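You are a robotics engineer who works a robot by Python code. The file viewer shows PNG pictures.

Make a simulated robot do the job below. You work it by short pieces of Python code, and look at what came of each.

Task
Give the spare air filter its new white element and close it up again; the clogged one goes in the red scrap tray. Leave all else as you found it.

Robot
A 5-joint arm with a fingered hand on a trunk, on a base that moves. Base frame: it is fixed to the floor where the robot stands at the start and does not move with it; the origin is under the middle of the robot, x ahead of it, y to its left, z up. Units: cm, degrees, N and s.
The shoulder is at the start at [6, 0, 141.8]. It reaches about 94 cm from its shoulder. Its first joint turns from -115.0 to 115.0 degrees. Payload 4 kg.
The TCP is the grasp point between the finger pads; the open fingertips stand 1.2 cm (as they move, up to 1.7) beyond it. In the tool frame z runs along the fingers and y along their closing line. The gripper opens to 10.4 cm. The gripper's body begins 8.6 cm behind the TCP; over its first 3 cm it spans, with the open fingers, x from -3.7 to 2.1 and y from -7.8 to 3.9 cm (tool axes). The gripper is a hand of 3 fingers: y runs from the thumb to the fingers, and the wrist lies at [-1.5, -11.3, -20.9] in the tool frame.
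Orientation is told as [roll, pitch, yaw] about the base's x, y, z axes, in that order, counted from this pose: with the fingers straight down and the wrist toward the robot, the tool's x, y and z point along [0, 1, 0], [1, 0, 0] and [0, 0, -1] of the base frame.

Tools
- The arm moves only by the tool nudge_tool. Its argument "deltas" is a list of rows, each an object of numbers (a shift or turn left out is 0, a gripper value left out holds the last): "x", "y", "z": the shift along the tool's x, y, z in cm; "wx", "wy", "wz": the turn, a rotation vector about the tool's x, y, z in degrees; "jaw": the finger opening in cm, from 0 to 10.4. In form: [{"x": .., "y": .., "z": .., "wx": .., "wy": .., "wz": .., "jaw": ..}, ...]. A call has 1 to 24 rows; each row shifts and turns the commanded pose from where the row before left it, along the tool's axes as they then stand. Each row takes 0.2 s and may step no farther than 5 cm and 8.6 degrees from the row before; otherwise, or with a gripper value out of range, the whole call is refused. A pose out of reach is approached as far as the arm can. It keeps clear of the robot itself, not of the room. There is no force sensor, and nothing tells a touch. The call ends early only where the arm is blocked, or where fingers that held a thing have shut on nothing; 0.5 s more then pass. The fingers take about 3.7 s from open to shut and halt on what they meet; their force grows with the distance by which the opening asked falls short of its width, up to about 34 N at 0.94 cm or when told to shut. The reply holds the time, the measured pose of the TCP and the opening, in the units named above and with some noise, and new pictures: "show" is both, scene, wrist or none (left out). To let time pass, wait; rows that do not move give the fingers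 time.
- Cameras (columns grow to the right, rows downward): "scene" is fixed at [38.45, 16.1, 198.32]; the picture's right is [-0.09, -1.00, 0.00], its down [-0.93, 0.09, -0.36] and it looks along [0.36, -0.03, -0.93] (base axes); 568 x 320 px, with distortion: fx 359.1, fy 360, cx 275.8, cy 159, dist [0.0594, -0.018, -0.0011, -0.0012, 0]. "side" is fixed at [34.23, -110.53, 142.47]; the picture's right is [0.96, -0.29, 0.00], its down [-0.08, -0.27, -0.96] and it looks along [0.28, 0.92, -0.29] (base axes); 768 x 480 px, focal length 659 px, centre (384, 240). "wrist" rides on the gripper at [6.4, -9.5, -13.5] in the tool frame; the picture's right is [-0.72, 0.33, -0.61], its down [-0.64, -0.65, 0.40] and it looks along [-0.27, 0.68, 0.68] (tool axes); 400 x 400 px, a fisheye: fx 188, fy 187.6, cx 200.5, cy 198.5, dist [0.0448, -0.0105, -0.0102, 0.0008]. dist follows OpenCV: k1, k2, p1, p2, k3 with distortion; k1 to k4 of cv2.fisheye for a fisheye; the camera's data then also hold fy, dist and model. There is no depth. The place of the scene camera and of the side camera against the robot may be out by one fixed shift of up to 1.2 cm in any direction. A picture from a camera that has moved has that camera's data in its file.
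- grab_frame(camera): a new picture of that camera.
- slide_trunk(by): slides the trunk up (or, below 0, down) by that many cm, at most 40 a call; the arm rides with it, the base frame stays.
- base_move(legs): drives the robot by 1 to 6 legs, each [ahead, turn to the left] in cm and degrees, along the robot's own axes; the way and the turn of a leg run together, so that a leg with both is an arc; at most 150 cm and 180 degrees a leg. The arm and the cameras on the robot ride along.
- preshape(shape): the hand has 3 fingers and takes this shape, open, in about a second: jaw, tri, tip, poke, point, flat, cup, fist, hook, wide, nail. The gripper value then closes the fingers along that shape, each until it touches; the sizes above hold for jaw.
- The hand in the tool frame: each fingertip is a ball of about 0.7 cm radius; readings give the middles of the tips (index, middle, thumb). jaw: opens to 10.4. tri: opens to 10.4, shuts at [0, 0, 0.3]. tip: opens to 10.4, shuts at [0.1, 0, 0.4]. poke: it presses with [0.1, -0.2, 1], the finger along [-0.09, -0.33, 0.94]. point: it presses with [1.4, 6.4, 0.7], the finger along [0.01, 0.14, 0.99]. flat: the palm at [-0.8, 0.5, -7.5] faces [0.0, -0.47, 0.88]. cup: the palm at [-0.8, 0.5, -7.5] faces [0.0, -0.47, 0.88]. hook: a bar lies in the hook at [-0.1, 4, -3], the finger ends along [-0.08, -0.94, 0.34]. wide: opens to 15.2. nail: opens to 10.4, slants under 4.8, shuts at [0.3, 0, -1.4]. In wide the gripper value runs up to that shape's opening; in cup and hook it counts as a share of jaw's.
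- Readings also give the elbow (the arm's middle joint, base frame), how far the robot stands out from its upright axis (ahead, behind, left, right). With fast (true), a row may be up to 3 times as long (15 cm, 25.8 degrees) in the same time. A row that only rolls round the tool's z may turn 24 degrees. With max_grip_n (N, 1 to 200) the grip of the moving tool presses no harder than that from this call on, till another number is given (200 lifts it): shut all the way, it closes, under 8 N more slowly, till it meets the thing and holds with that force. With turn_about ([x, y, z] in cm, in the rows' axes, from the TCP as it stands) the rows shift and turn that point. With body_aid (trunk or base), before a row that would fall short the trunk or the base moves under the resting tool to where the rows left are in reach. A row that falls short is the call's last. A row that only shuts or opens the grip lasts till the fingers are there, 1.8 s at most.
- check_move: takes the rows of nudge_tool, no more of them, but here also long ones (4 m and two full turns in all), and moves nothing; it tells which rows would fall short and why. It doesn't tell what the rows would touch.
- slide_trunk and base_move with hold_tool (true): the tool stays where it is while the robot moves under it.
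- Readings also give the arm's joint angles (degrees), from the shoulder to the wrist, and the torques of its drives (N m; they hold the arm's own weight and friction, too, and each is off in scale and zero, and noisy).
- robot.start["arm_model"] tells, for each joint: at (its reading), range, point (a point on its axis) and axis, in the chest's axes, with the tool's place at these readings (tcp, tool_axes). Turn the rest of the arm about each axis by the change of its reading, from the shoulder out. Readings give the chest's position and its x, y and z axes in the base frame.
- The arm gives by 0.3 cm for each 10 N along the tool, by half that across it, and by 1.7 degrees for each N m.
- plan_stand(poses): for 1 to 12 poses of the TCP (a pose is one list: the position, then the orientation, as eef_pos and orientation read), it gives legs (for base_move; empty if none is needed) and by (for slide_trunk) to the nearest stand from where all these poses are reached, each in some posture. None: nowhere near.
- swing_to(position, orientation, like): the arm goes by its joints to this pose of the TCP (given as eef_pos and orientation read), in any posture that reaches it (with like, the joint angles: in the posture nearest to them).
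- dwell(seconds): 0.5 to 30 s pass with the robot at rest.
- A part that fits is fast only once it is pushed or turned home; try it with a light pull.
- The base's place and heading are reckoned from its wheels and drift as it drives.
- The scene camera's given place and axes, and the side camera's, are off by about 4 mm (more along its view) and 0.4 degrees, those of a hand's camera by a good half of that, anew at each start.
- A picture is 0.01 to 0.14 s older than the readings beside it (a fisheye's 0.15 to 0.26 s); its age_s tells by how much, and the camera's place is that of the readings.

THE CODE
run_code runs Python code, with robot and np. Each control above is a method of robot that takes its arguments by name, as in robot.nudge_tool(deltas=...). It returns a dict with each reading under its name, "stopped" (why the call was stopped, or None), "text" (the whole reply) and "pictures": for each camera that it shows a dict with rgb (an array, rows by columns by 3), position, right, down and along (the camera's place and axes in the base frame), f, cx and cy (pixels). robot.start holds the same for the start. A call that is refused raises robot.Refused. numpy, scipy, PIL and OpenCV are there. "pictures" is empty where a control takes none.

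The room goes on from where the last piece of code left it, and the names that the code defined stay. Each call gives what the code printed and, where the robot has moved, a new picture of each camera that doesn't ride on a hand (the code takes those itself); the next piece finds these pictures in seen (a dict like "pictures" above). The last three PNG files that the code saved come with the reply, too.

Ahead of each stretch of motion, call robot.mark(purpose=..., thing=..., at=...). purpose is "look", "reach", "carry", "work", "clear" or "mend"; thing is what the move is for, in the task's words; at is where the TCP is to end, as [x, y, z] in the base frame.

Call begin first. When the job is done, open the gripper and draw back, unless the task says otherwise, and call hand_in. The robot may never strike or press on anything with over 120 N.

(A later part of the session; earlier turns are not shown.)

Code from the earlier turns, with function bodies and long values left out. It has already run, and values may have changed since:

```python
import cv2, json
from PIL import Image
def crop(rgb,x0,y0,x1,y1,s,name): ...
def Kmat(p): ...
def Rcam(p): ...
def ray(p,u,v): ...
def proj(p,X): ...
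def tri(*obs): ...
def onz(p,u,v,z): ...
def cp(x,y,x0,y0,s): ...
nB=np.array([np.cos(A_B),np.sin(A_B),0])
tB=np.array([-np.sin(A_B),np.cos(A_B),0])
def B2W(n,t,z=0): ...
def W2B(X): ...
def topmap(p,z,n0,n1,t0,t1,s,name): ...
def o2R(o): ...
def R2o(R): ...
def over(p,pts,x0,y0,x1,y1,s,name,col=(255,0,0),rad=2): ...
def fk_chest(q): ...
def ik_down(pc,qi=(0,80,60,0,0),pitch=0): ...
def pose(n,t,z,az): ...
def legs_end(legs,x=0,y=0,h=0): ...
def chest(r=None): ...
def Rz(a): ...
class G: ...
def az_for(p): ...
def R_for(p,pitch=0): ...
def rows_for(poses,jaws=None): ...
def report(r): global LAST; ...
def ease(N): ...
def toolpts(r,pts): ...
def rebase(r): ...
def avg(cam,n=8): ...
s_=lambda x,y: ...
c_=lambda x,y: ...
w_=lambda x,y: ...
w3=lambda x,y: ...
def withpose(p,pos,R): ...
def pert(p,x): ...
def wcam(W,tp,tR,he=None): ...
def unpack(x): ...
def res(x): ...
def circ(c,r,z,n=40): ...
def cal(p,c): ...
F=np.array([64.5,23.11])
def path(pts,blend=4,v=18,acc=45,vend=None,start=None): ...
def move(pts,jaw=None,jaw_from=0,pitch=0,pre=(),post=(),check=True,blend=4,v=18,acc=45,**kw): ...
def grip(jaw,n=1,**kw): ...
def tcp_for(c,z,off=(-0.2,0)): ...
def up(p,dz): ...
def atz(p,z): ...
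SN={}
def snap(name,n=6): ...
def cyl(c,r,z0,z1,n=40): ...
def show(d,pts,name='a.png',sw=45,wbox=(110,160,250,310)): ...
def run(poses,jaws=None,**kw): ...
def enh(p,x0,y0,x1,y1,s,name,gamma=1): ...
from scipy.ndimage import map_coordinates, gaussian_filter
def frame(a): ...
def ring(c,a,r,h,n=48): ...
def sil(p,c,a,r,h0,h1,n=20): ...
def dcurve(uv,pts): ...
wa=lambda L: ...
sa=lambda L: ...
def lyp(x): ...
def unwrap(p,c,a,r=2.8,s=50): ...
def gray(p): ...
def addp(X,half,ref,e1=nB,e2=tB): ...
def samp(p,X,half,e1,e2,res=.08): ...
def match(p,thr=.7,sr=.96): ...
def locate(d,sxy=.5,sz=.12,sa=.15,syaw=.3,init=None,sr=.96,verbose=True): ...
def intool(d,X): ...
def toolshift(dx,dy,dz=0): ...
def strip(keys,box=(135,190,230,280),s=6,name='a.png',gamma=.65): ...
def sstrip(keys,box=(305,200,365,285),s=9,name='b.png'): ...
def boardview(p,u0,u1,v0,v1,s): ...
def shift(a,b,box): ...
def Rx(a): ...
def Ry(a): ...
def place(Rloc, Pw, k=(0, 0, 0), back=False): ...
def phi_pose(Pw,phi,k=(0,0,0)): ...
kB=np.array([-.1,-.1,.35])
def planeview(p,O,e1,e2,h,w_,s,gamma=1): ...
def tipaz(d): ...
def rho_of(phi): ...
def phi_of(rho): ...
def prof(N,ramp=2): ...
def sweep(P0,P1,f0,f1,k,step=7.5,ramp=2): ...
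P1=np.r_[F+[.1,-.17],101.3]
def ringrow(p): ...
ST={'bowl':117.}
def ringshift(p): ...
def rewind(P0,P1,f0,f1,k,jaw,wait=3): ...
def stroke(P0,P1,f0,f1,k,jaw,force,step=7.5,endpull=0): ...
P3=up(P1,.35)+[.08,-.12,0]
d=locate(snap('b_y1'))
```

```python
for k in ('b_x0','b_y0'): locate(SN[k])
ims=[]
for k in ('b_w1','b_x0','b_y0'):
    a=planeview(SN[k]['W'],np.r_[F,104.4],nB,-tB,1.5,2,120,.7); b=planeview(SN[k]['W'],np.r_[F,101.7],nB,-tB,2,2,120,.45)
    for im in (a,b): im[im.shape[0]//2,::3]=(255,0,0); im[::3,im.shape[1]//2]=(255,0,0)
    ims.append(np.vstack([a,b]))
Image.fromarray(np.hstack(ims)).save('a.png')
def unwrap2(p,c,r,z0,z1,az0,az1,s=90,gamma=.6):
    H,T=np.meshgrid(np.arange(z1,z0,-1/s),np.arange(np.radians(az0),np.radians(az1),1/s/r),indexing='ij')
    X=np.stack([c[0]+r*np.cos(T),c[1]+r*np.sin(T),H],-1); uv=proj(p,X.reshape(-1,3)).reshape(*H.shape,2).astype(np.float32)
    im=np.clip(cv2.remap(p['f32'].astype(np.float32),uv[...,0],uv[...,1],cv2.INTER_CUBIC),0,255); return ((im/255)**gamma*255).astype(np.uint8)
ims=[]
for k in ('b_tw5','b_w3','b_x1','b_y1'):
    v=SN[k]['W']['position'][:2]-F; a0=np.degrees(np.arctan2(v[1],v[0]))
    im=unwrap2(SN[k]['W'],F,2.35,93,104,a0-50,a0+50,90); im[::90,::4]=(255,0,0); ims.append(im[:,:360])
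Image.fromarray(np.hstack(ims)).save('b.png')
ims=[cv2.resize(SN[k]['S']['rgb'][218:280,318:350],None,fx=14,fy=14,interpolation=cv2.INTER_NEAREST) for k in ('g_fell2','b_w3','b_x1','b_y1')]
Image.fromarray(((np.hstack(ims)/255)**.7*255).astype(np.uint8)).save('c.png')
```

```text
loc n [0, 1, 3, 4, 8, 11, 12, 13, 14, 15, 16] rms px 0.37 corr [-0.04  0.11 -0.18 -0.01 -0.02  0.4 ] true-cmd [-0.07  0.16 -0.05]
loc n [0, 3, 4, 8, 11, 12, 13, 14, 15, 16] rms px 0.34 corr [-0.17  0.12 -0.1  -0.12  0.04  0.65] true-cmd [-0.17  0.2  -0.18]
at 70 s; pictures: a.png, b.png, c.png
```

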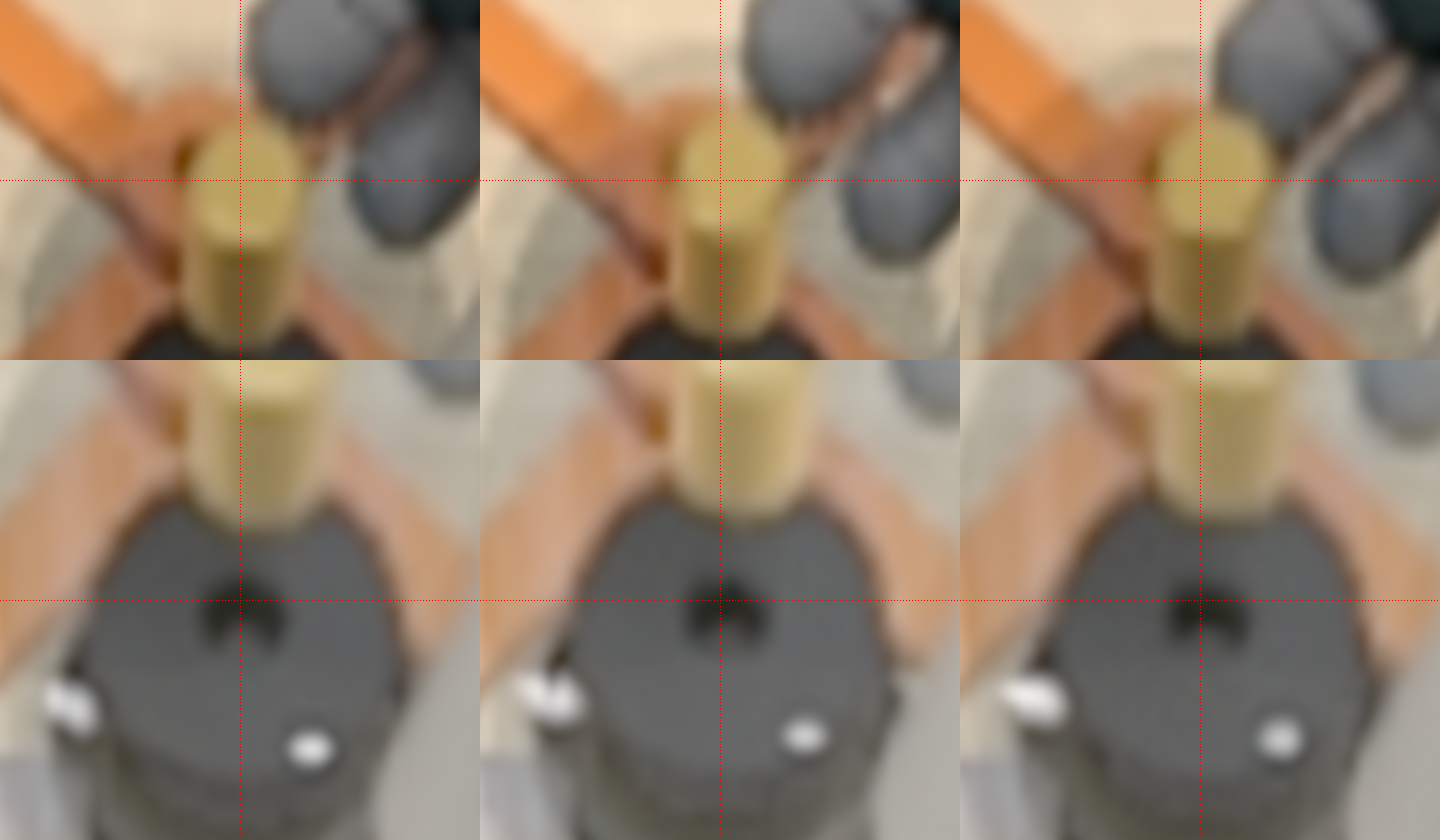

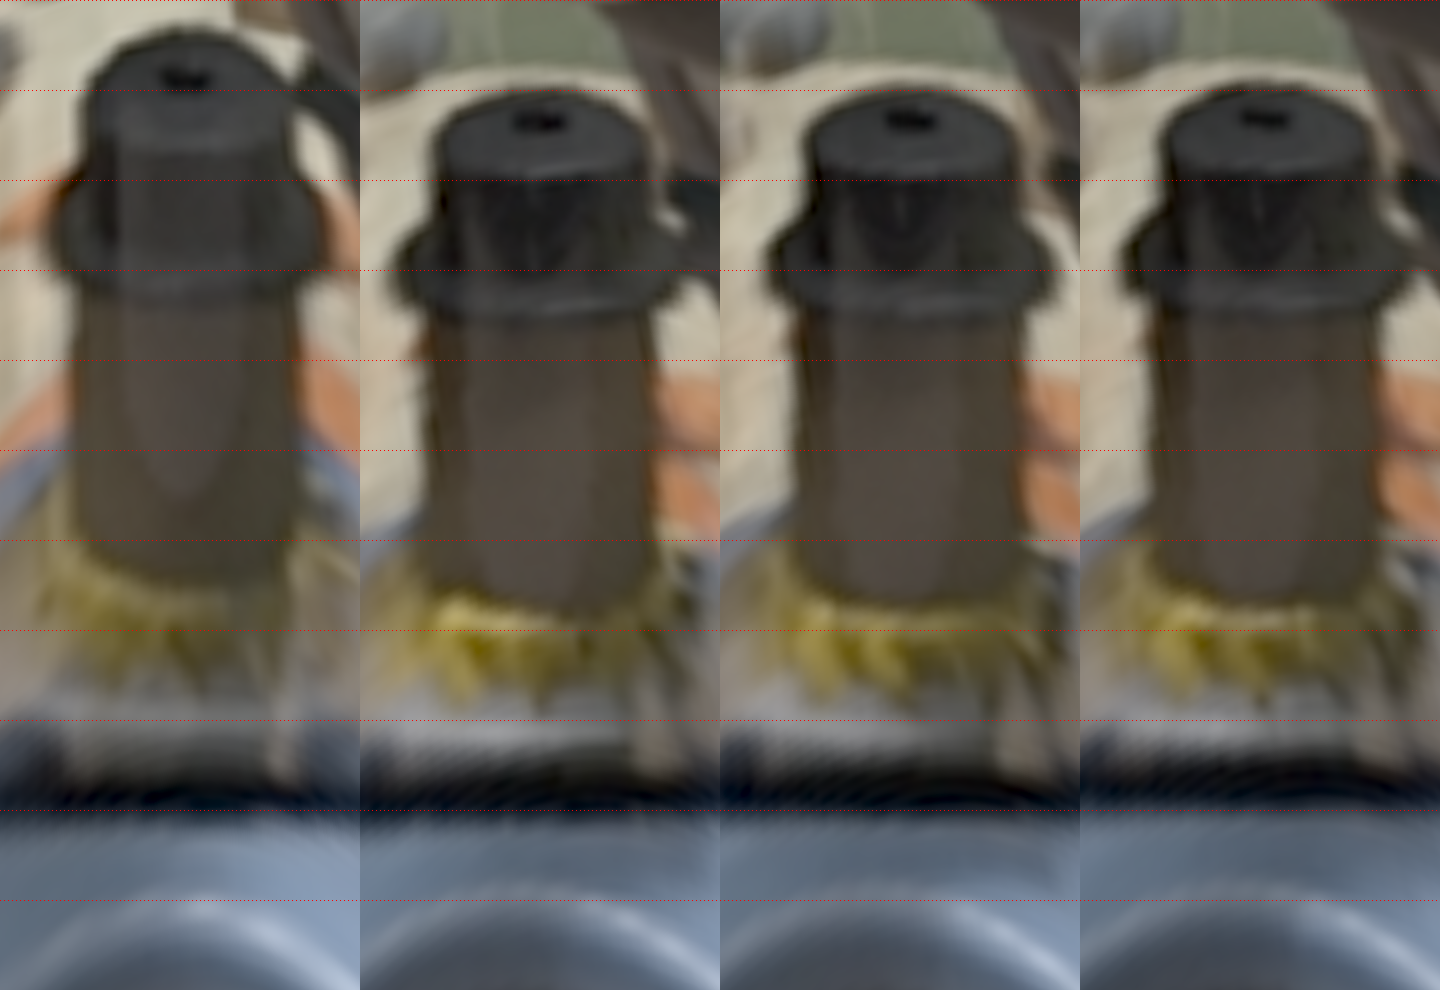

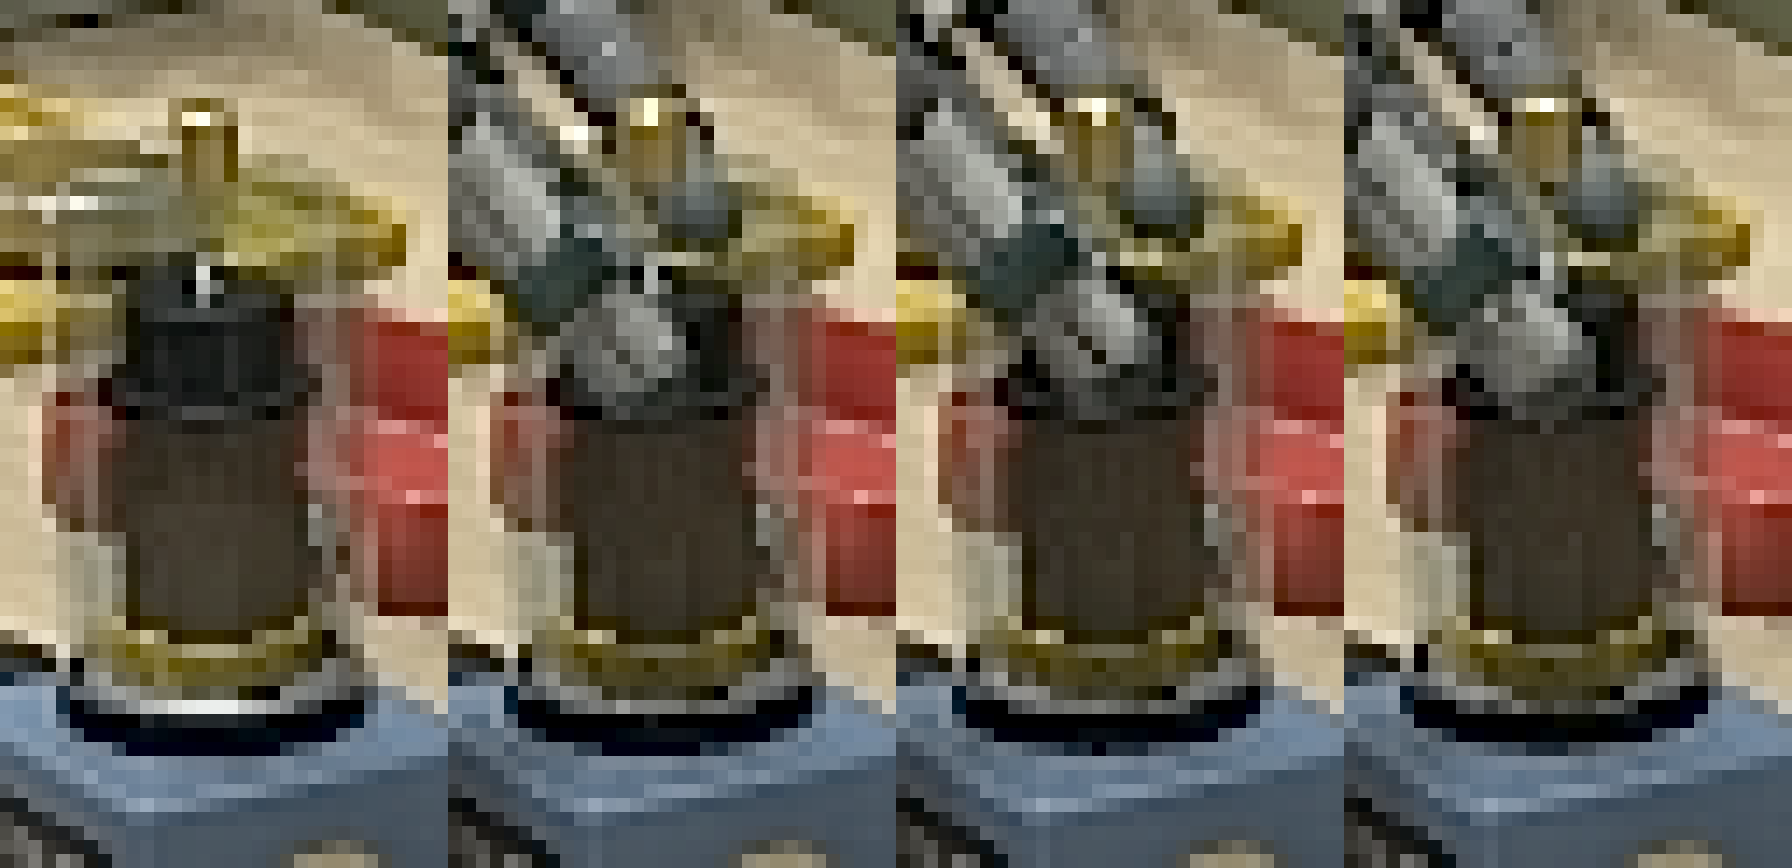

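```python
keys=[]
for i in range(2):
    robot.mark(purpose='work',thing='clear bowl of the spare air filter',at=list(phi_pose(P3,38,kB)[0]))
    r=rewind(up(P3,.15),P1,38,-38,kB,6.0)
    r=stroke(P1,P3,-38,38,kB,3.6,13,endpull=.5); ST['bowl']+=88
    k='b_s%d'%ST['bowl']; keys.append(k); d=locate(snap(k)); rs=ringshift(d['S']); print(ST,rs,ringrow(d['S']))
    if r['joint torques'][1]>-20.5 or rs[1]<-1: break
strip(['b_y1']+keys,box=(115,190,230,270),s=5); sstrip(['b_y1']+keys)
```

```text
t 74.3 stop None pos [64.67, 22.79, 101.61] B [ 68.48   3.48 101.61] ori [37.9, 0.4, -7.4] open 6.04
   meas-cmd [-0.01 -0.   -0.03] [-0.1   0.4   0.11] tq [-0.77, -17.63, 0.46, -2.18, 0.15, -0.93, -0.33] tips [[0.56, 3.66, 0.41], [-1.11, 3.7, 0.41], [0.0, -3.78, 0.3]]
t 75.4 stop None pos [64.66, 22.79, 101.52] B [ 68.47   3.49 101.52] ori [37.8, 0.4, -7.3] open 4.23
   meas-cmd [-0.02 -0.   -0.12] [-0.2   0.4   0.21] tq [1.39, -19.02, 0.29, -3.14, 0.14, -1.25, -0.29] tips [[0.68, 2.69, 0.43], [-1.05, 2.81, 0.46], [0.02, -3.04, 0.31]]
t 79.1 stop None pos [64.29, 23.0, 102.0] B [ 68.17   3.79 102.  ] ori [-37.4, -0.1, 77.7] open 4.12
   meas-cmd [-0.12  0.02 -0.36] [ 0.6  -0.1  -0.13] tq [0.12, -22.58, 0.49, -5.92, 0.11, -2.59, -0.58] tips [[0.7, 2.74, 0.43], [-1.05, 2.81, 0.46], [0.27, -3.02, 0.37]]
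loc n [0, 1, 2, 4, 11, 12, 13, 14, 16] rms px 0.53 corr [-0.12  0.16 -0.16 -0.   -0.01 -0.34] true-cmd [-0.25  0.18 -0.52]
{'bowl': 381.0} [-0.08 -0.35  0.94  2.92] [0.138 0.39  0.247 0.011 0.005 0.591 1.033 1.    1.08 ]
t 83.3 stop None pos [64.62, 22.81, 101.56] B [ 68.44   3.52 101.56] ori [37.7, 0.3, -7.5] open 6.17
   meas-cmd [-0.06  0.02 -0.08] [-0.3   0.3   0.01] tq [-0.22, -18.3, 0.33, -1.35, 0.15, -1.02, -0.34] tips [[0.65, 3.76, 0.42], [-1.1, 3.72, 0.45], [0.05, -3.78, 0.35]]
t 84.3 stop None pos [64.61, 22.83, 101.53] B [ 68.43   3.54 101.53] ori [37.7, 0.3, -7.4] open 4.27
   meas-cmd [-0.07  0.04 -0.11] [-0.3   0.3   0.11] tq [0.75, -18.43, 0.48, -2.35, 0.16, -1.28, -0.25] tips [[0.55, 2.63, 0.35], [-1.05, 2.72, 0.36], [0.13, -3.18, 0.24]]
t 88.1 stop None pos [64.25, 23.04, 102.01] B [ 68.15   3.84 102.01] ori [-37.6, 0.0, 77.8] open 4.05
   meas-cmd [-0.16  0.06 -0.35] [ 0.4   0.   -0.03] tq [1.68, -23.29, 0.43, -4.64, 0.14, -2.8, -0.71] tips [[0.71, 2.72, 0.38], [-0.98, 2.61, 0.39], [0.23, -2.99, 0.29]]
loc n [0, 1, 2, 4, 11, 12, 13, 14, 16] rms px 0.51 corr [-0.05  0.24 -0.24 -0.12  0.11 -0.54] true-cmd [-0.21  0.3  -0.59]
{'bowl': 469.0} [-0.06 -0.55  0.93  3.91] [0.143 0.224 0.054 0.036 0.022 0.684 1.009 1.    1.079]
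at 88 s; pictures: scene, side, a.png, b.png
```

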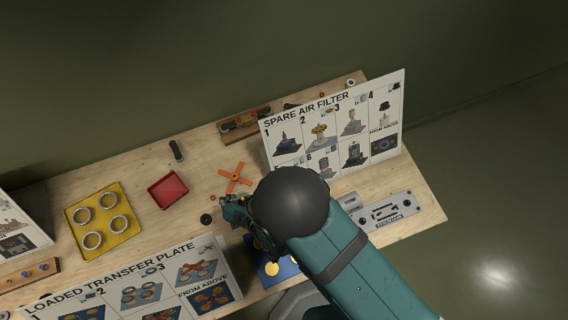

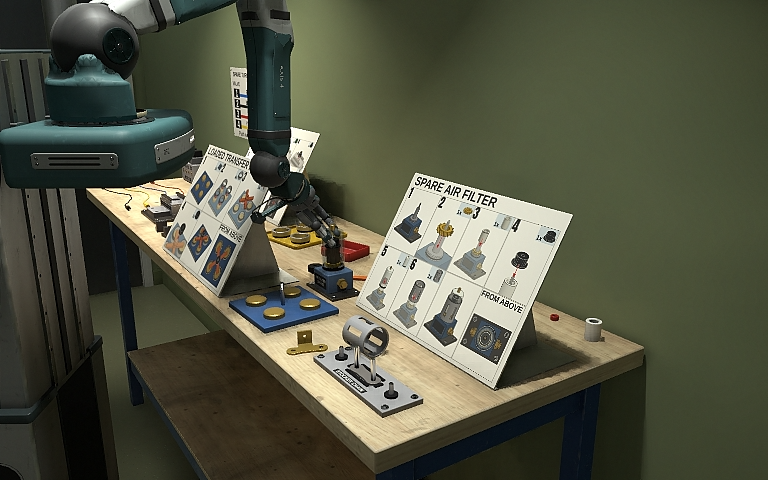

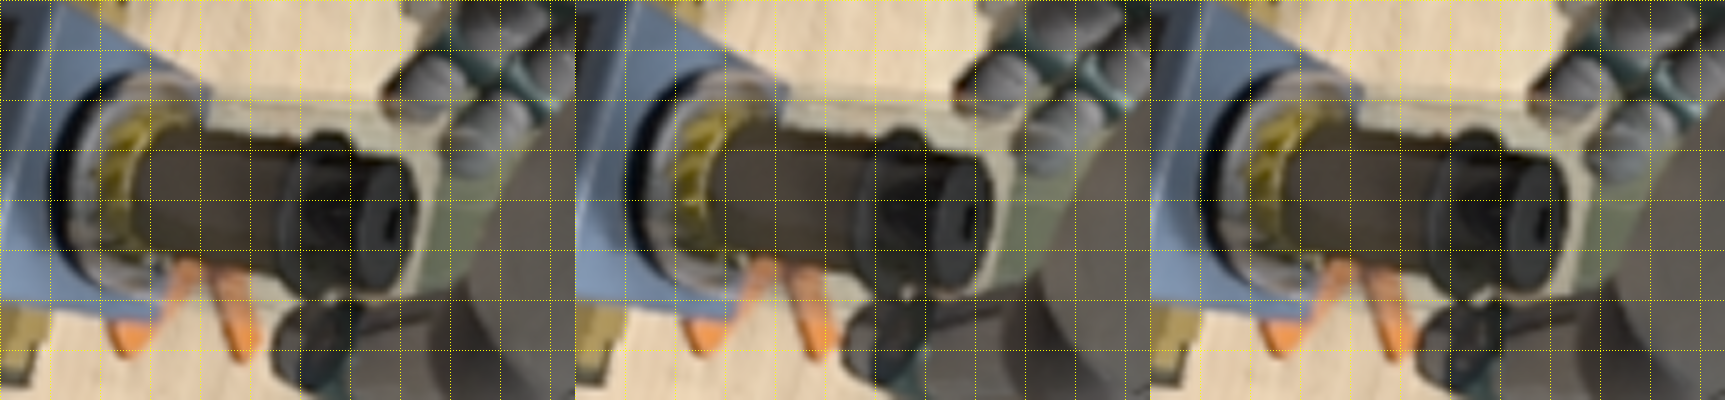

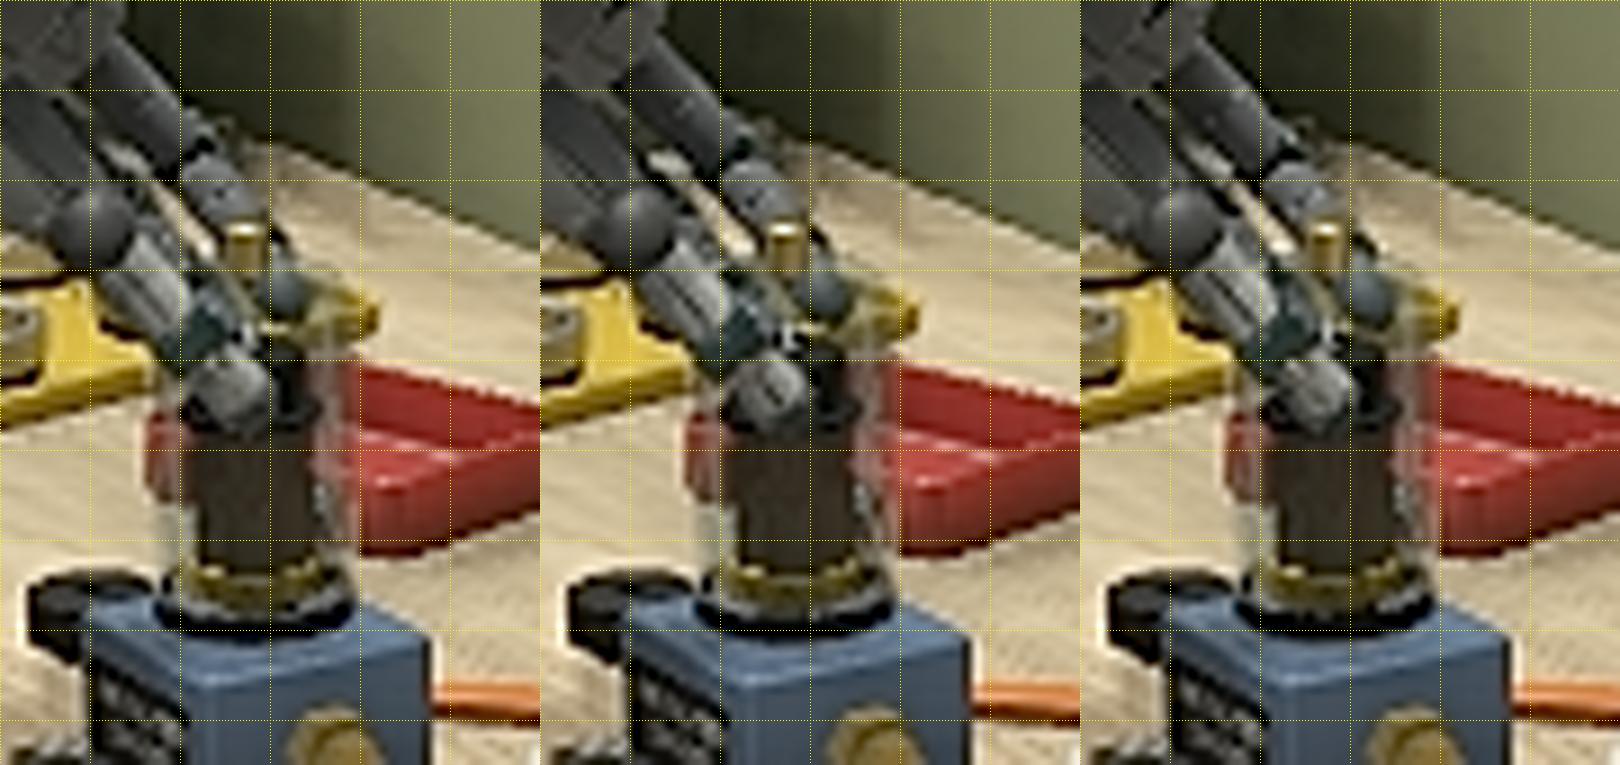

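```python
prev=keys[-1]; keys=[]
for i in range(3):
    robot.mark(purpose='work',thing='clear bowl of the spare air filter',at=list(phi_pose(P3,38,kB)[0]))
    r=rewind(up(P3,.15),P1,38,-38,kB,6.0)
    r=stroke(P1,P3,-38,38,kB,3.6,12,endpull=.5); ST['bowl']+=88
    k='b_s%d'%ST['bowl']; keys.append(k); d=locate(snap(k)); rs=shift(SN[prev]['S'],d['S'],(322,264,345,274)); prev=k; print(ST,rs,ringrow(d['S']))
    if r['joint torques'][1]>-21 or abs(rs[1])>.45 or abs(rs[0])>.4 or r['stopped']: break
strip(keys,box=(115,190,230,270),s=5); sstrip(keys)
```

```text
t 92.2 stop None pos [64.77, 22.84, 101.54] B [ 68.59   3.5  101.54] ori [38.0, 0.3, -7.4] open 6.24
   meas-cmd [ 0.09  0.05 -0.1 ] [0.   0.3  0.11] tq [-0.44, -17.51, 0.43, -1.98, 0.15, -0.96, -0.3] tips [[0.58, 3.72, 0.43], [-1.14, 3.71, 0.5], [-0.08, -3.84, 0.37]]
t 93.4 stop None pos [64.79, 22.86, 101.5] B [ 68.61   3.52 101.5 ] ori [37.9, 0.2, -7.5] open 4.06
   meas-cmd [ 0.11  0.07 -0.14] [-0.1   0.2   0.01] tq [-0.02, -18.66, 0.8, -1.68, 0.14, -1.13, -0.3] tips [[0.53, 2.64, 0.38], [-1.04, 2.58, 0.41], [0.09, -3.24, 0.38]]
t 97.4 stop None pos [64.24, 23.17, 101.82] B [ 68.18   3.97 101.82] ori [-37.2, 0.3, 77.8] open 4.05
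   meas-cmd [-0.17  0.19 -0.54] [ 0.8   0.3  -0.03] tq [1.12, -23.32, 0.54, -4.3, 0.12, -2.59, -0.64] tips [[0.71, 2.72, 0.39], [-1.15, 2.62, 0.52], [0.05, -3.13, 0.3]]
loc n [0, 1, 2, 4, 11, 12, 13, 14, 16] rms px 0.54 corr [-0.01  0.06 -0.16 -0.01 -0.04 -0.11] true-cmd [-0.18  0.25 -0.7 ]
{'bowl': 557.0} [ 0.02 -0.06  0.98  0.69] [0.135 0.177 0.021 0.028 0.073 0.7   1.021 1.    1.075]
t 101.5 stop None pos [64.64, 22.86, 101.38] B [ 68.47   3.56 101.38] ori [37.8, 0.3, -7.5] open 6.08
   meas-cmd [-0.04  0.07 -0.26] [-0.2   0.3   0.01] tq [-0.23, -17.2, 0.33, -1.88, 0.12, -1.04, -0.31] tips [[0.57, 3.72, 0.38], [-1.08, 3.8, 0.43], [0.07, -3.8, 0.27]]
t 102.5 stop None pos [64.6, 22.73, 101.48] B [ 68.4    3.45 101.48] ori [37.7, 0.2, -7.3] open 4.26
   meas-cmd [-0.08 -0.06 -0.16] [-0.3   0.2   0.21] tq [0.93, -18.77, 0.41, -2.72, 0.11, -1.25, -0.27] tips [[0.6, 2.72, 0.4], [-1.15, 2.77, 0.37], [0.01, -3.11, 0.27]]
t 106.2 stop None pos [64.42, 22.98, 101.9] B [ 68.29   3.74 101.9 ] ori [-37.5, 0.2, 77.6] open 4.22
   meas-cmd [ 0.01  0.   -0.46] [ 0.5   0.2  -0.23] tq [0.58, -22.11, 0.51, -4.75, 0.15, -2.6, -0.58] tips [[0.68, 2.8, 0.43], [-1.07, 2.69, 0.25], [0.34, -3.0, 0.27]]
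loc n [0, 1, 2, 4, 11, 12, 13, 14, 16] rms px 0.51 corr [-0.18  0.26 -0.17  0.02  0.06 -0.74] true-cmd [-0.18  0.26 -0.64]
{'bowl': 645.0} [ 0.02 -0.04  1.02 -0.13] [0.127 0.173 0.004 0.033 0.087 0.715 1.009 1.    1.077]
t 110.5 stop None pos [64.72, 22.76, 101.42] B [ 68.52   3.44 101.42] ori [37.9, 0.5, -7.7] open 6.04
   meas-cmd [ 0.04 -0.03 -0.22] [-0.1   0.5  -0.19] tq [-0.14, -17.79, 0.54, -1.34, 0.08, -1.01, -0.26] tips [[0.65, 3.71, 0.4], [-1.12, 3.68, 0.37], [0.09, -3.85, 0.27]]
t 111.5 stop None pos [64.71, 22.78, 101.26] B [ 68.52   3.46 101.26] ori [37.8, 0.4, -7.6] open 4.37
   meas-cmd [ 0.03 -0.01 -0.38] [-0.2   0.4  -0.09] tq [1.35, -19.07, 0.34, -3.49, 0.16, -1.52, -0.2] tips [[0.61, 2.73, 0.41], [-1.08, 2.71, 0.31], [0.02, -3.12, 0.3]]
t 115.3 stop None pos [64.26, 23.0, 101.68] B [ 68.15   3.8  101.68] ori [-37.3, -0.1, 77.4] open 4.16
   meas-cmd [-0.15  0.02 -0.68] [ 0.7  -0.1  -0.43] tq [0.92, -22.5, 0.46, -5.1, 0.11, -2.6, -0.6] tips [[0.73, 2.87, 0.38], [-1.1, 2.82, 0.39], [0.2, -2.97, 0.35]]
loc n [0, 1, 2, 4, 11, 12, 13, 14, 16] rms px 0.49 corr [ 0.02  0.16 -0.09  0.02 -0.04 -0.06] true-cmd [-0.13  0.18 -0.78]
{'bowl': 733.0} [ 0.02 -0.04  0.98  1.47] [0.136 0.105 0.009 0.034 0.087 0.703 1.019 1.    1.076]
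at 115 s; pictures: scene, side, a.png, b.png
```

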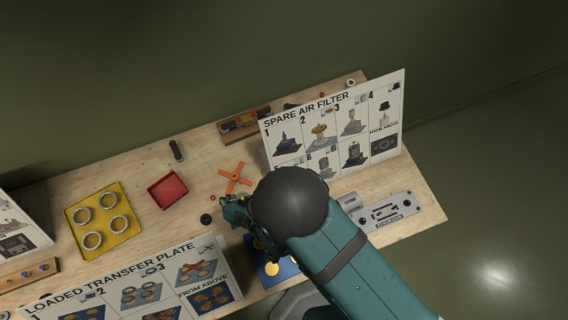

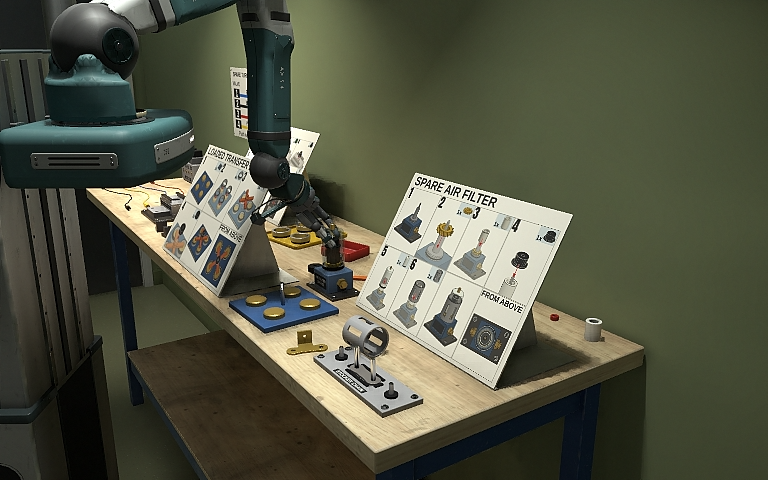

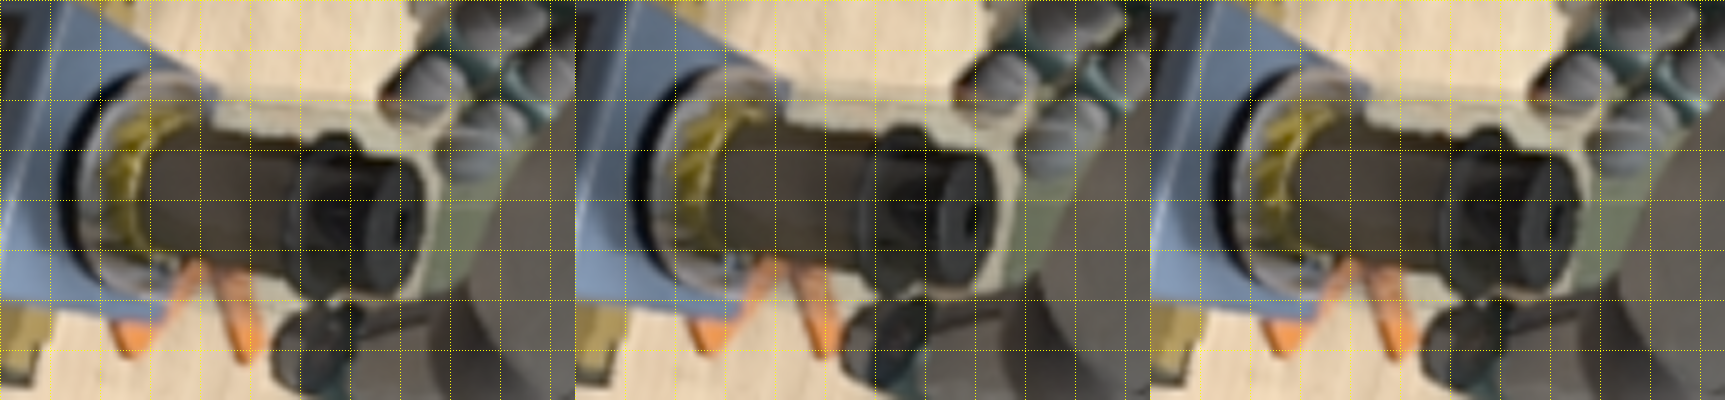

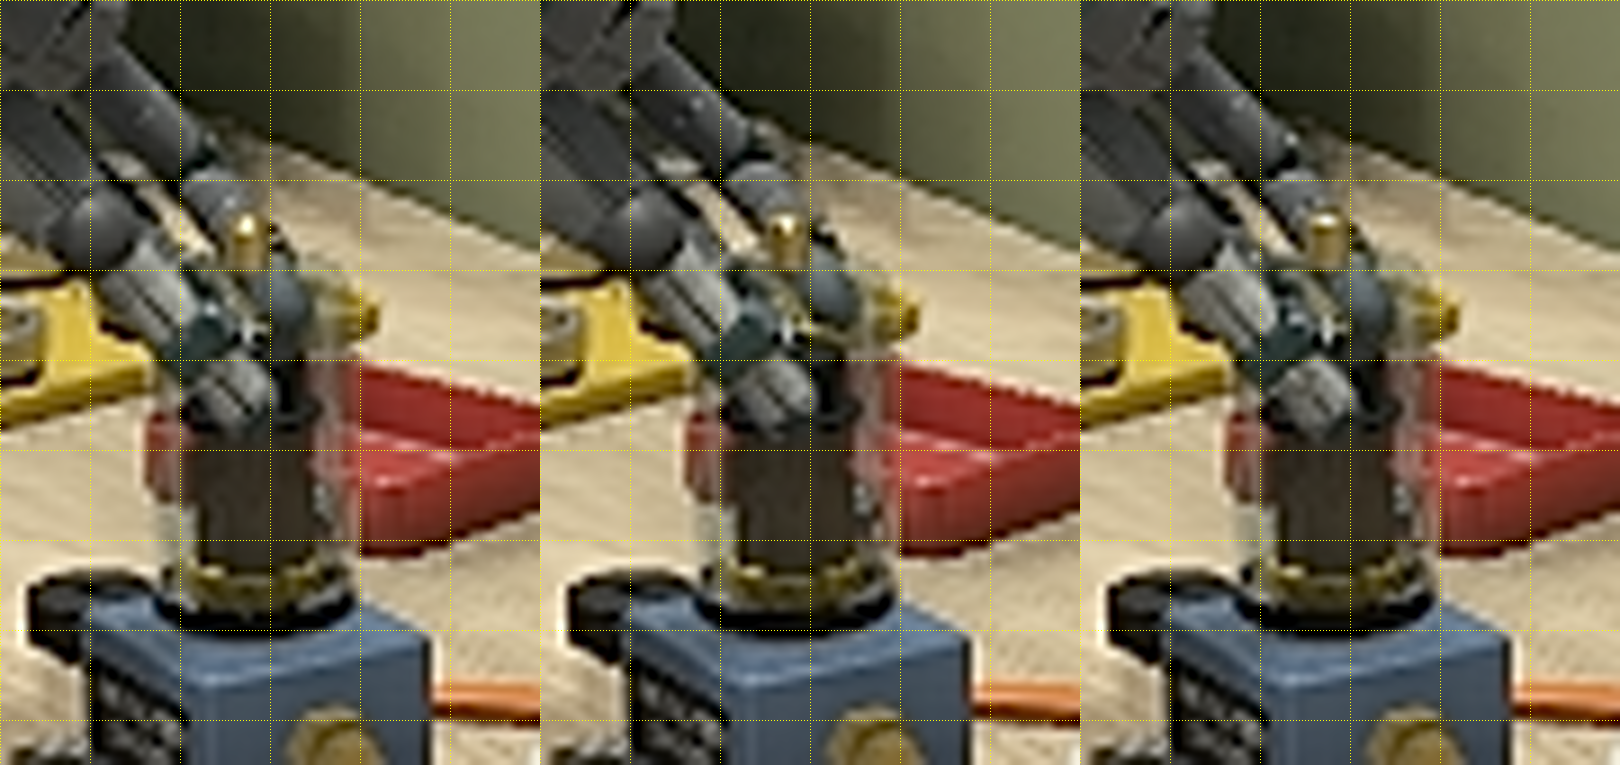

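```python
allk=['b_w3','b_x1','b_y1','b_s381','b_s469','b_s557','b_s645','b_s733']
ims=[];profs=[]
for k in allk:
    v=SN[k]['W']['position'][:2]-F; a0=np.degrees(np.arctan2(v[1],v[0]))
    im=unwrap2(SN[k]['W'],F,2.35,93,104,a0-22,a0+22,100); pr=im[:,40:140].astype(float).mean((1,2)); zs=104-np.arange(len(pr))/100
    g=np.gradient(gaussian_filter(pr,3))
    def edge(z0,z1,sg): m=(zs>z0)&(zs<z1); wv=np.clip(sg*g[m],0,None)**3; return (wv*zs[m]).sum()/wv.sum()
    bt=edge(102.6,103.25,-1); 
    print(k,'baffle top',round(bt,2),'bowl top',round(edge(103.15,103.9,1)-bt,3),'ring top',round(edge(95.1,95.9,-1)-bt,3),'ring bot',round(edge(94.6,95.3,1)-bt,3))
    im[::100,::4]=(255,0,0); ims.append(im[:,:178])
Image.fromarray(np.hstack(ims)).save('a.png')
ims=[cv2.resize(SN[k]['S']['rgb'][218:280,320:347],None,fx=7,fy=14,interpolation=cv2.INTER_NEAREST) for k in ['g_fell2']+allk]
Image.fromarray(((np.hstack(ims)/255)**.6*255).astype(np.uint8)).save('b.png')
```

```text
b_w3 baffle top 103.02 bowl top 0.237 ring top -7.38 ring bot -8.121
b_x1 baffle top 103.04 bowl top 0.248 ring top -7.445 ring bot -8.106
b_y1 baffle top 103.08 bowl top 0.237 ring top -7.425 ring bot -8.067
b_s381 baffle top 103.06 bowl top 0.232 ring top -7.395 ring bot -8.001
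b_s469 baffle top 103.03 bowl top 0.3 ring top -7.416 ring bot -7.985
b_s557 baffle top 103.04 bowl top 0.223 ring top -7.35 ring bot -7.885
b_s645 baffle top 103.06 bowl top 0.274 ring top -7.364 ring bot -7.901
b_s733 baffle top 103.02 bowl top 0.454 ring top -7.251 ring bot -7.824
at 115 s; pictures: a.png, b.png
```

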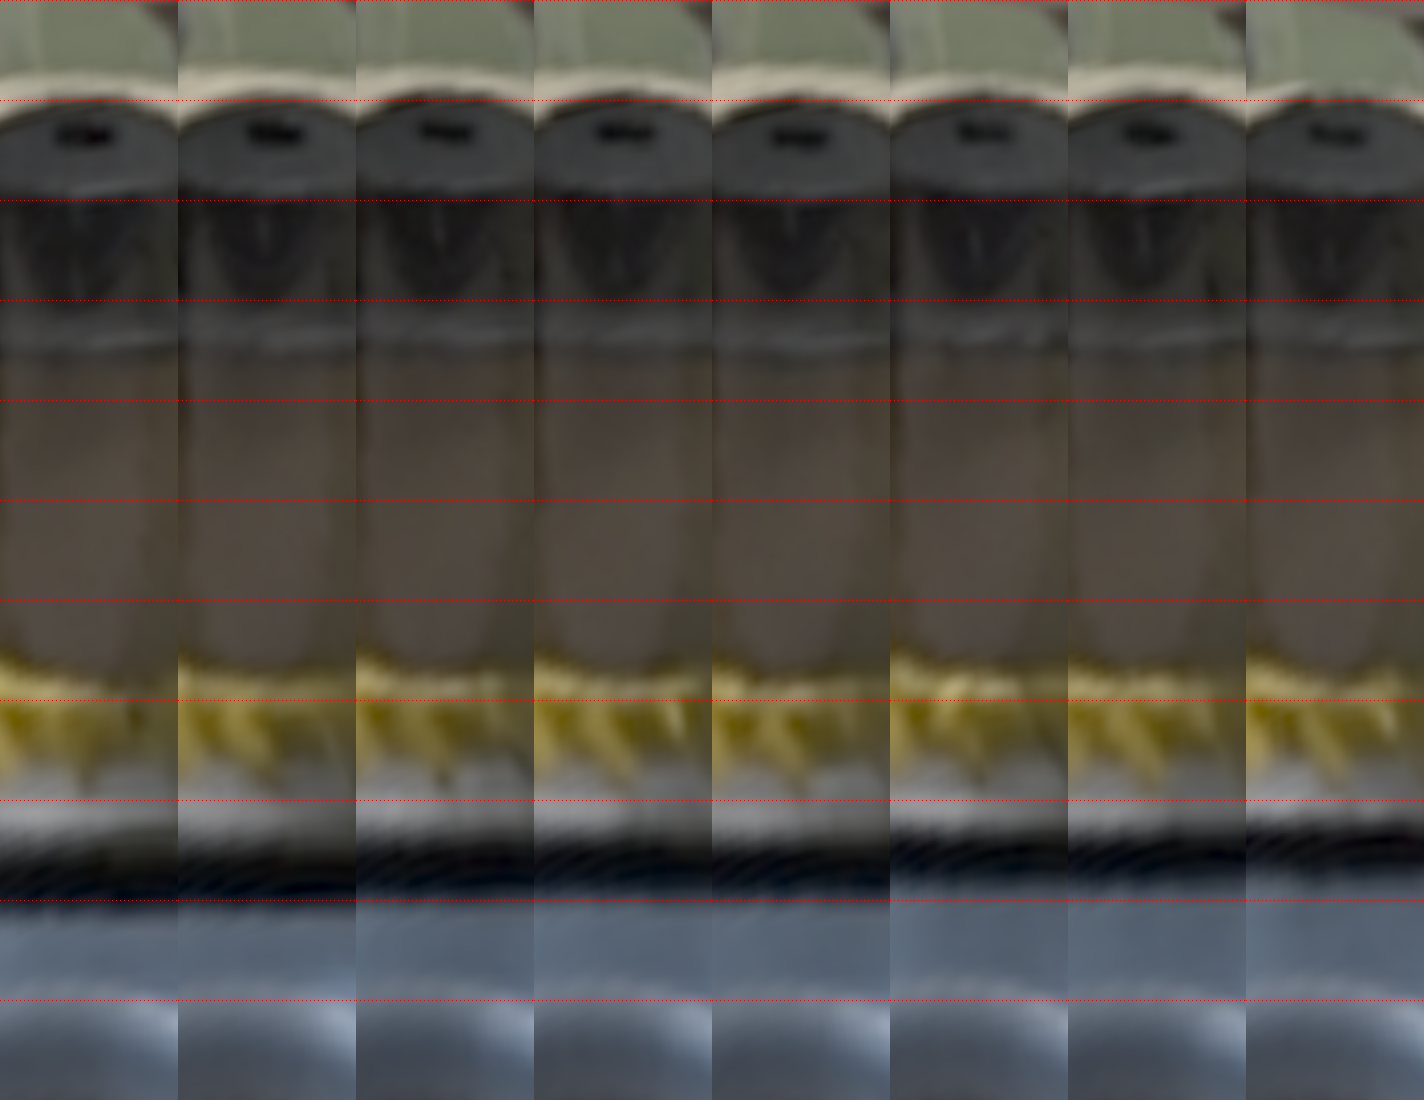

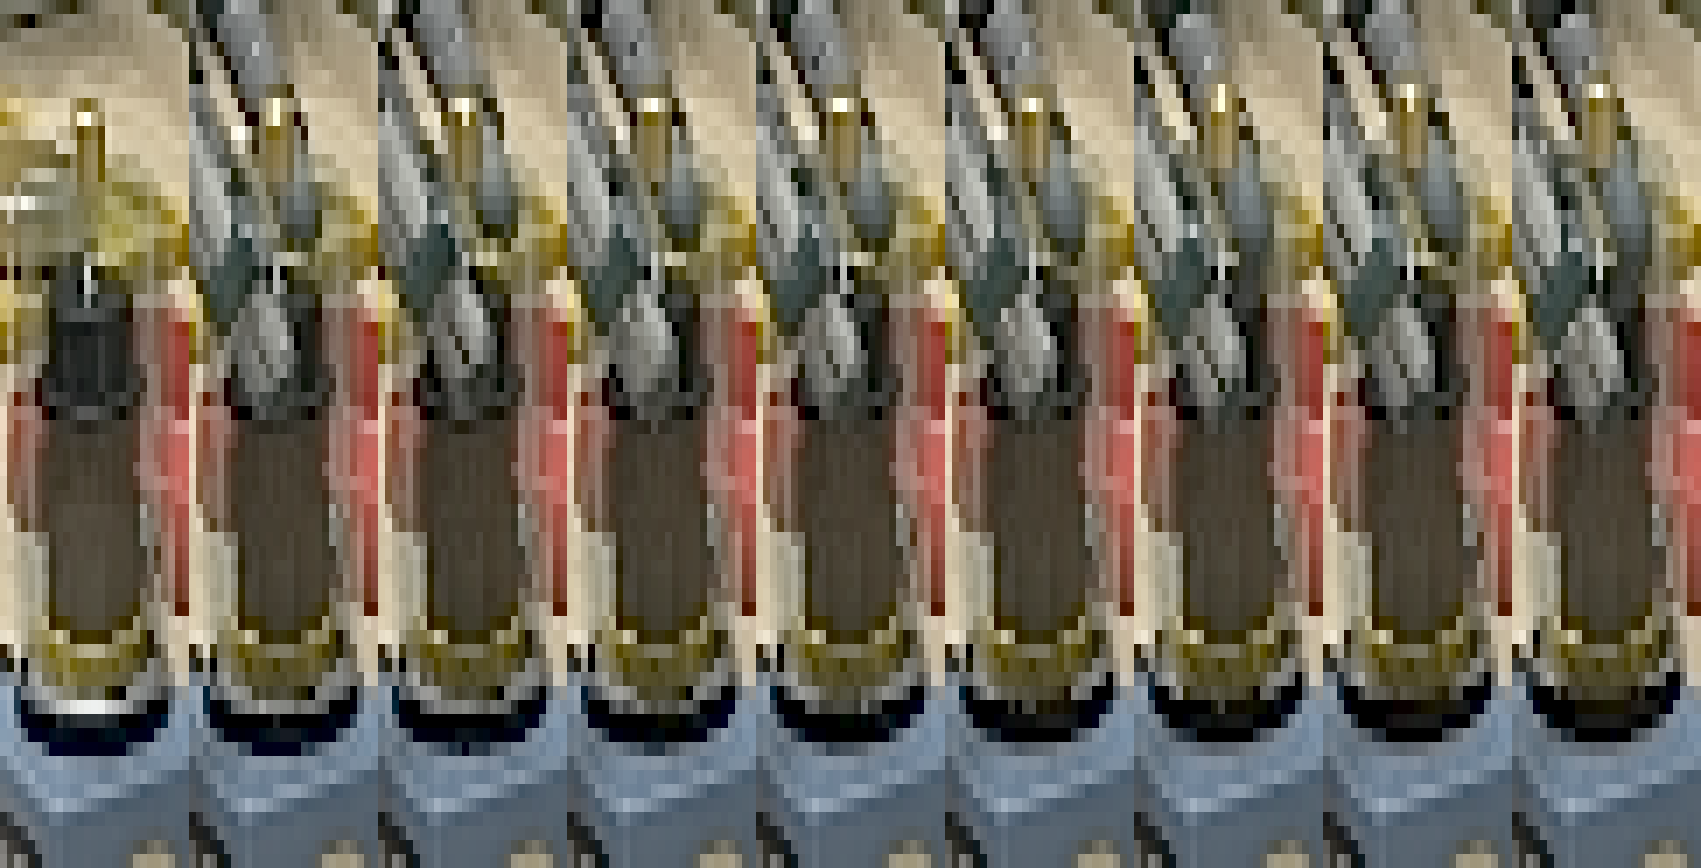

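```python
prev='b_s733'; keys=[]
for i in range(3):
    robot.mark(purpose='work',thing='clear bowl of the spare air filter',at=list(phi_pose(P3,38,kB)[0]))
    dz=.3 if i==0 else .08
    P1=up(P1,dz)
    r=rewind(up(P3,.15),P1,38,-38,kB,6.0); P3=up(P3,dz)
    r=stroke(P1,P3,-38,38,kB,3.6,12,endpull=.5); ST['bowl']+=88
    k='b_s%d'%ST['bowl']; keys.append(k); d=locate(snap(k)); rs=shift(SN[prev]['S'],d['S'],(322,263,345,274)); prev=k; print(ST,rs,ringrow(d['S']))
    if r['joint torques'][1]>-21 or abs(rs[1])>.5 or abs(rs[0])>.4 or r['stopped']: break
strip(keys,box=(115,190,230,270),s=5); sstrip(keys)
```

```text
t 119.7 stop None pos [64.72, 22.85, 101.57] B [ 68.54   3.53 101.57] ori [37.9, 0.2, -7.5] open 6.21
   meas-cmd [ 0.04  0.06 -0.37] [-0.1   0.2   0.01] tq [-0.59, -18.12, 0.5, -1.86, 0.15, -0.93, -0.24] tips [[0.6, 3.72, 0.39], [-1.06, 3.68, 0.33], [0.0, -3.81, 0.35]]
t 120.8 stop None pos [64.68, 22.87, 101.55] B [ 68.51   3.56 101.55] ori [37.9, 0.2, -7.5] open 4.22
   meas-cmd [-0.    0.08 -0.39] [-0.1   0.2   0.01] tq [0.67, -19.45, 0.39, -2.49, 0.14, -1.4, -0.23] tips [[0.66, 2.55, 0.46], [-1.15, 2.71, 0.41], [-0.01, -3.13, 0.32]]
t 124.5 stop None pos [64.37, 22.98, 101.99] B [ 68.25   3.75 101.99] ori [-37.2, 0.0, 77.4] open 4.1
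   meas-cmd [-0.04  0.   -0.67] [ 0.8   0.   -0.43] tq [1.7, -22.6, 0.46, -4.43, 0.13, -2.39, -0.65] tips [[0.71, 2.69, 0.4], [-1.0, 2.74, 0.37], [0.2, -3.15, 0.3]]
loc n [0, 1, 2, 4, 11, 12, 13, 14, 16] rms px 0.51 corr [-0.01  0.21 -0.1   0.04 -0.05 -0.15] true-cmd [-0.05  0.21 -0.78]
{'bowl': 821.0} [ 0.   -0.    0.99  1.29] [0.138 0.075 0.011 0.016 0.09  0.628 1.034 1.    1.073]
t 128.8 stop None pos [64.8, 22.99, 101.69] B [ 68.66   3.64 101.69] ori [37.7, 0.6, -7.5] open 6.13
   meas-cmd [ 0.12  0.2  -0.33] [-0.3   0.6   0.01] tq [-0.63, -17.17, 0.44, -1.71, 0.17, -1.04, -0.3] tips [[0.59, 3.79, 0.45], [-1.15, 3.77, 0.38], [0.04, -3.81, 0.26]]
t 130.1 stop None pos [64.89, 22.81, 101.53] B [ 68.7    3.44 101.53] ori [37.6, 0.3, -7.4] open 4.21
   meas-cmd [ 0.21  0.02 -0.49] [-0.4   0.3   0.11] tq [0.82, -18.93, 0.58, -2.59, 0.13, -1.21, -0.27] tips [[0.59, 2.48, 0.4], [-1.09, 2.56, 0.39], [0.04, -3.22, 0.3]]
t 134.0 stop None pos [64.35, 23.05, 102.11] B [ 68.25   3.82 102.11] ori [-37.6, 0.0, 77.6] open 4.05
   meas-cmd [-0.06  0.07 -0.63] [ 0.4   0.   -0.23] tq [1.17, -21.93, 0.54, -4.07, 0.11, -2.36, -0.62] tips [[0.54, 2.69, 0.37], [-1.02, 2.58, 0.4], [0.22, -3.07, 0.32]]
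loc n [0, 1, 2, 4, 11, 12, 13, 14, 16] rms px 0.5 corr [-0.04  0.19 -0.21 -0.03  0.03 -0.28] true-cmd [-0.11  0.26 -0.84]
{'bowl': 909.0} [-0.05 -0.02  0.99  0.88] [0.144 0.019 0.015 0.015 0.091 0.598 1.028 1.    1.058]
t 138.2 stop None pos [64.89, 22.84, 101.69] B [ 68.7    3.47 101.69] ori [37.6, 0.5, -7.5] open 6.12
   meas-cmd [ 0.21  0.05 -0.41] [-0.4   0.5   0.01] tq [-0.06, -17.95, 0.55, -1.46, 0.11, -1.05, -0.34] tips [[0.61, 3.74, 0.46], [-1.02, 3.76, 0.41], [-0.05, -3.81, 0.32]]
t 139.2 stop None pos [64.62, 22.82, 101.43] B [ 68.44   3.53 101.43] ori [37.5, 0.5, -7.4] open 4.42
   meas-cmd [-0.06  0.03 -0.67] [-0.5   0.5   0.11] tq [1.98, -19.62, 0.39, -3.88, 0.11, -1.54, -0.25] tips [[0.64, 2.62, 0.31], [-1.08, 2.66, 0.27], [0.06, -3.14, 0.32]]
t 143.0 stop None pos [64.51, 23.02, 102.35] B [ 68.39   3.75 102.35] ori [-37.8, -0.1, 77.5] open 4.28
   meas-cmd [ 0.1   0.04 -0.47] [ 0.2  -0.1  -0.33] tq [0.88, -18.45, 0.54, -2.7, 0.14, -1.26, -0.45] tips [[0.69, 2.84, 0.44], [-1.17, 2.8, 0.38], [-0.04, -2.98, 0.31]]
loc n [0, 1, 2, 4, 11, 12, 14, 16] rms px 0.52 corr [-0.21  0.18 -0.17 -0.04  0.05 -0.28] true-cmd [-0.12  0.22 -0.65]
{'bowl': 997.0} [ 0.48  0.2   0.71 13.51] [0.039 0.207 0.513 0.395 0.063 0.467 1.053 1.    1.011]
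at 143 s; pictures: scene, side, a.png, b.png
```

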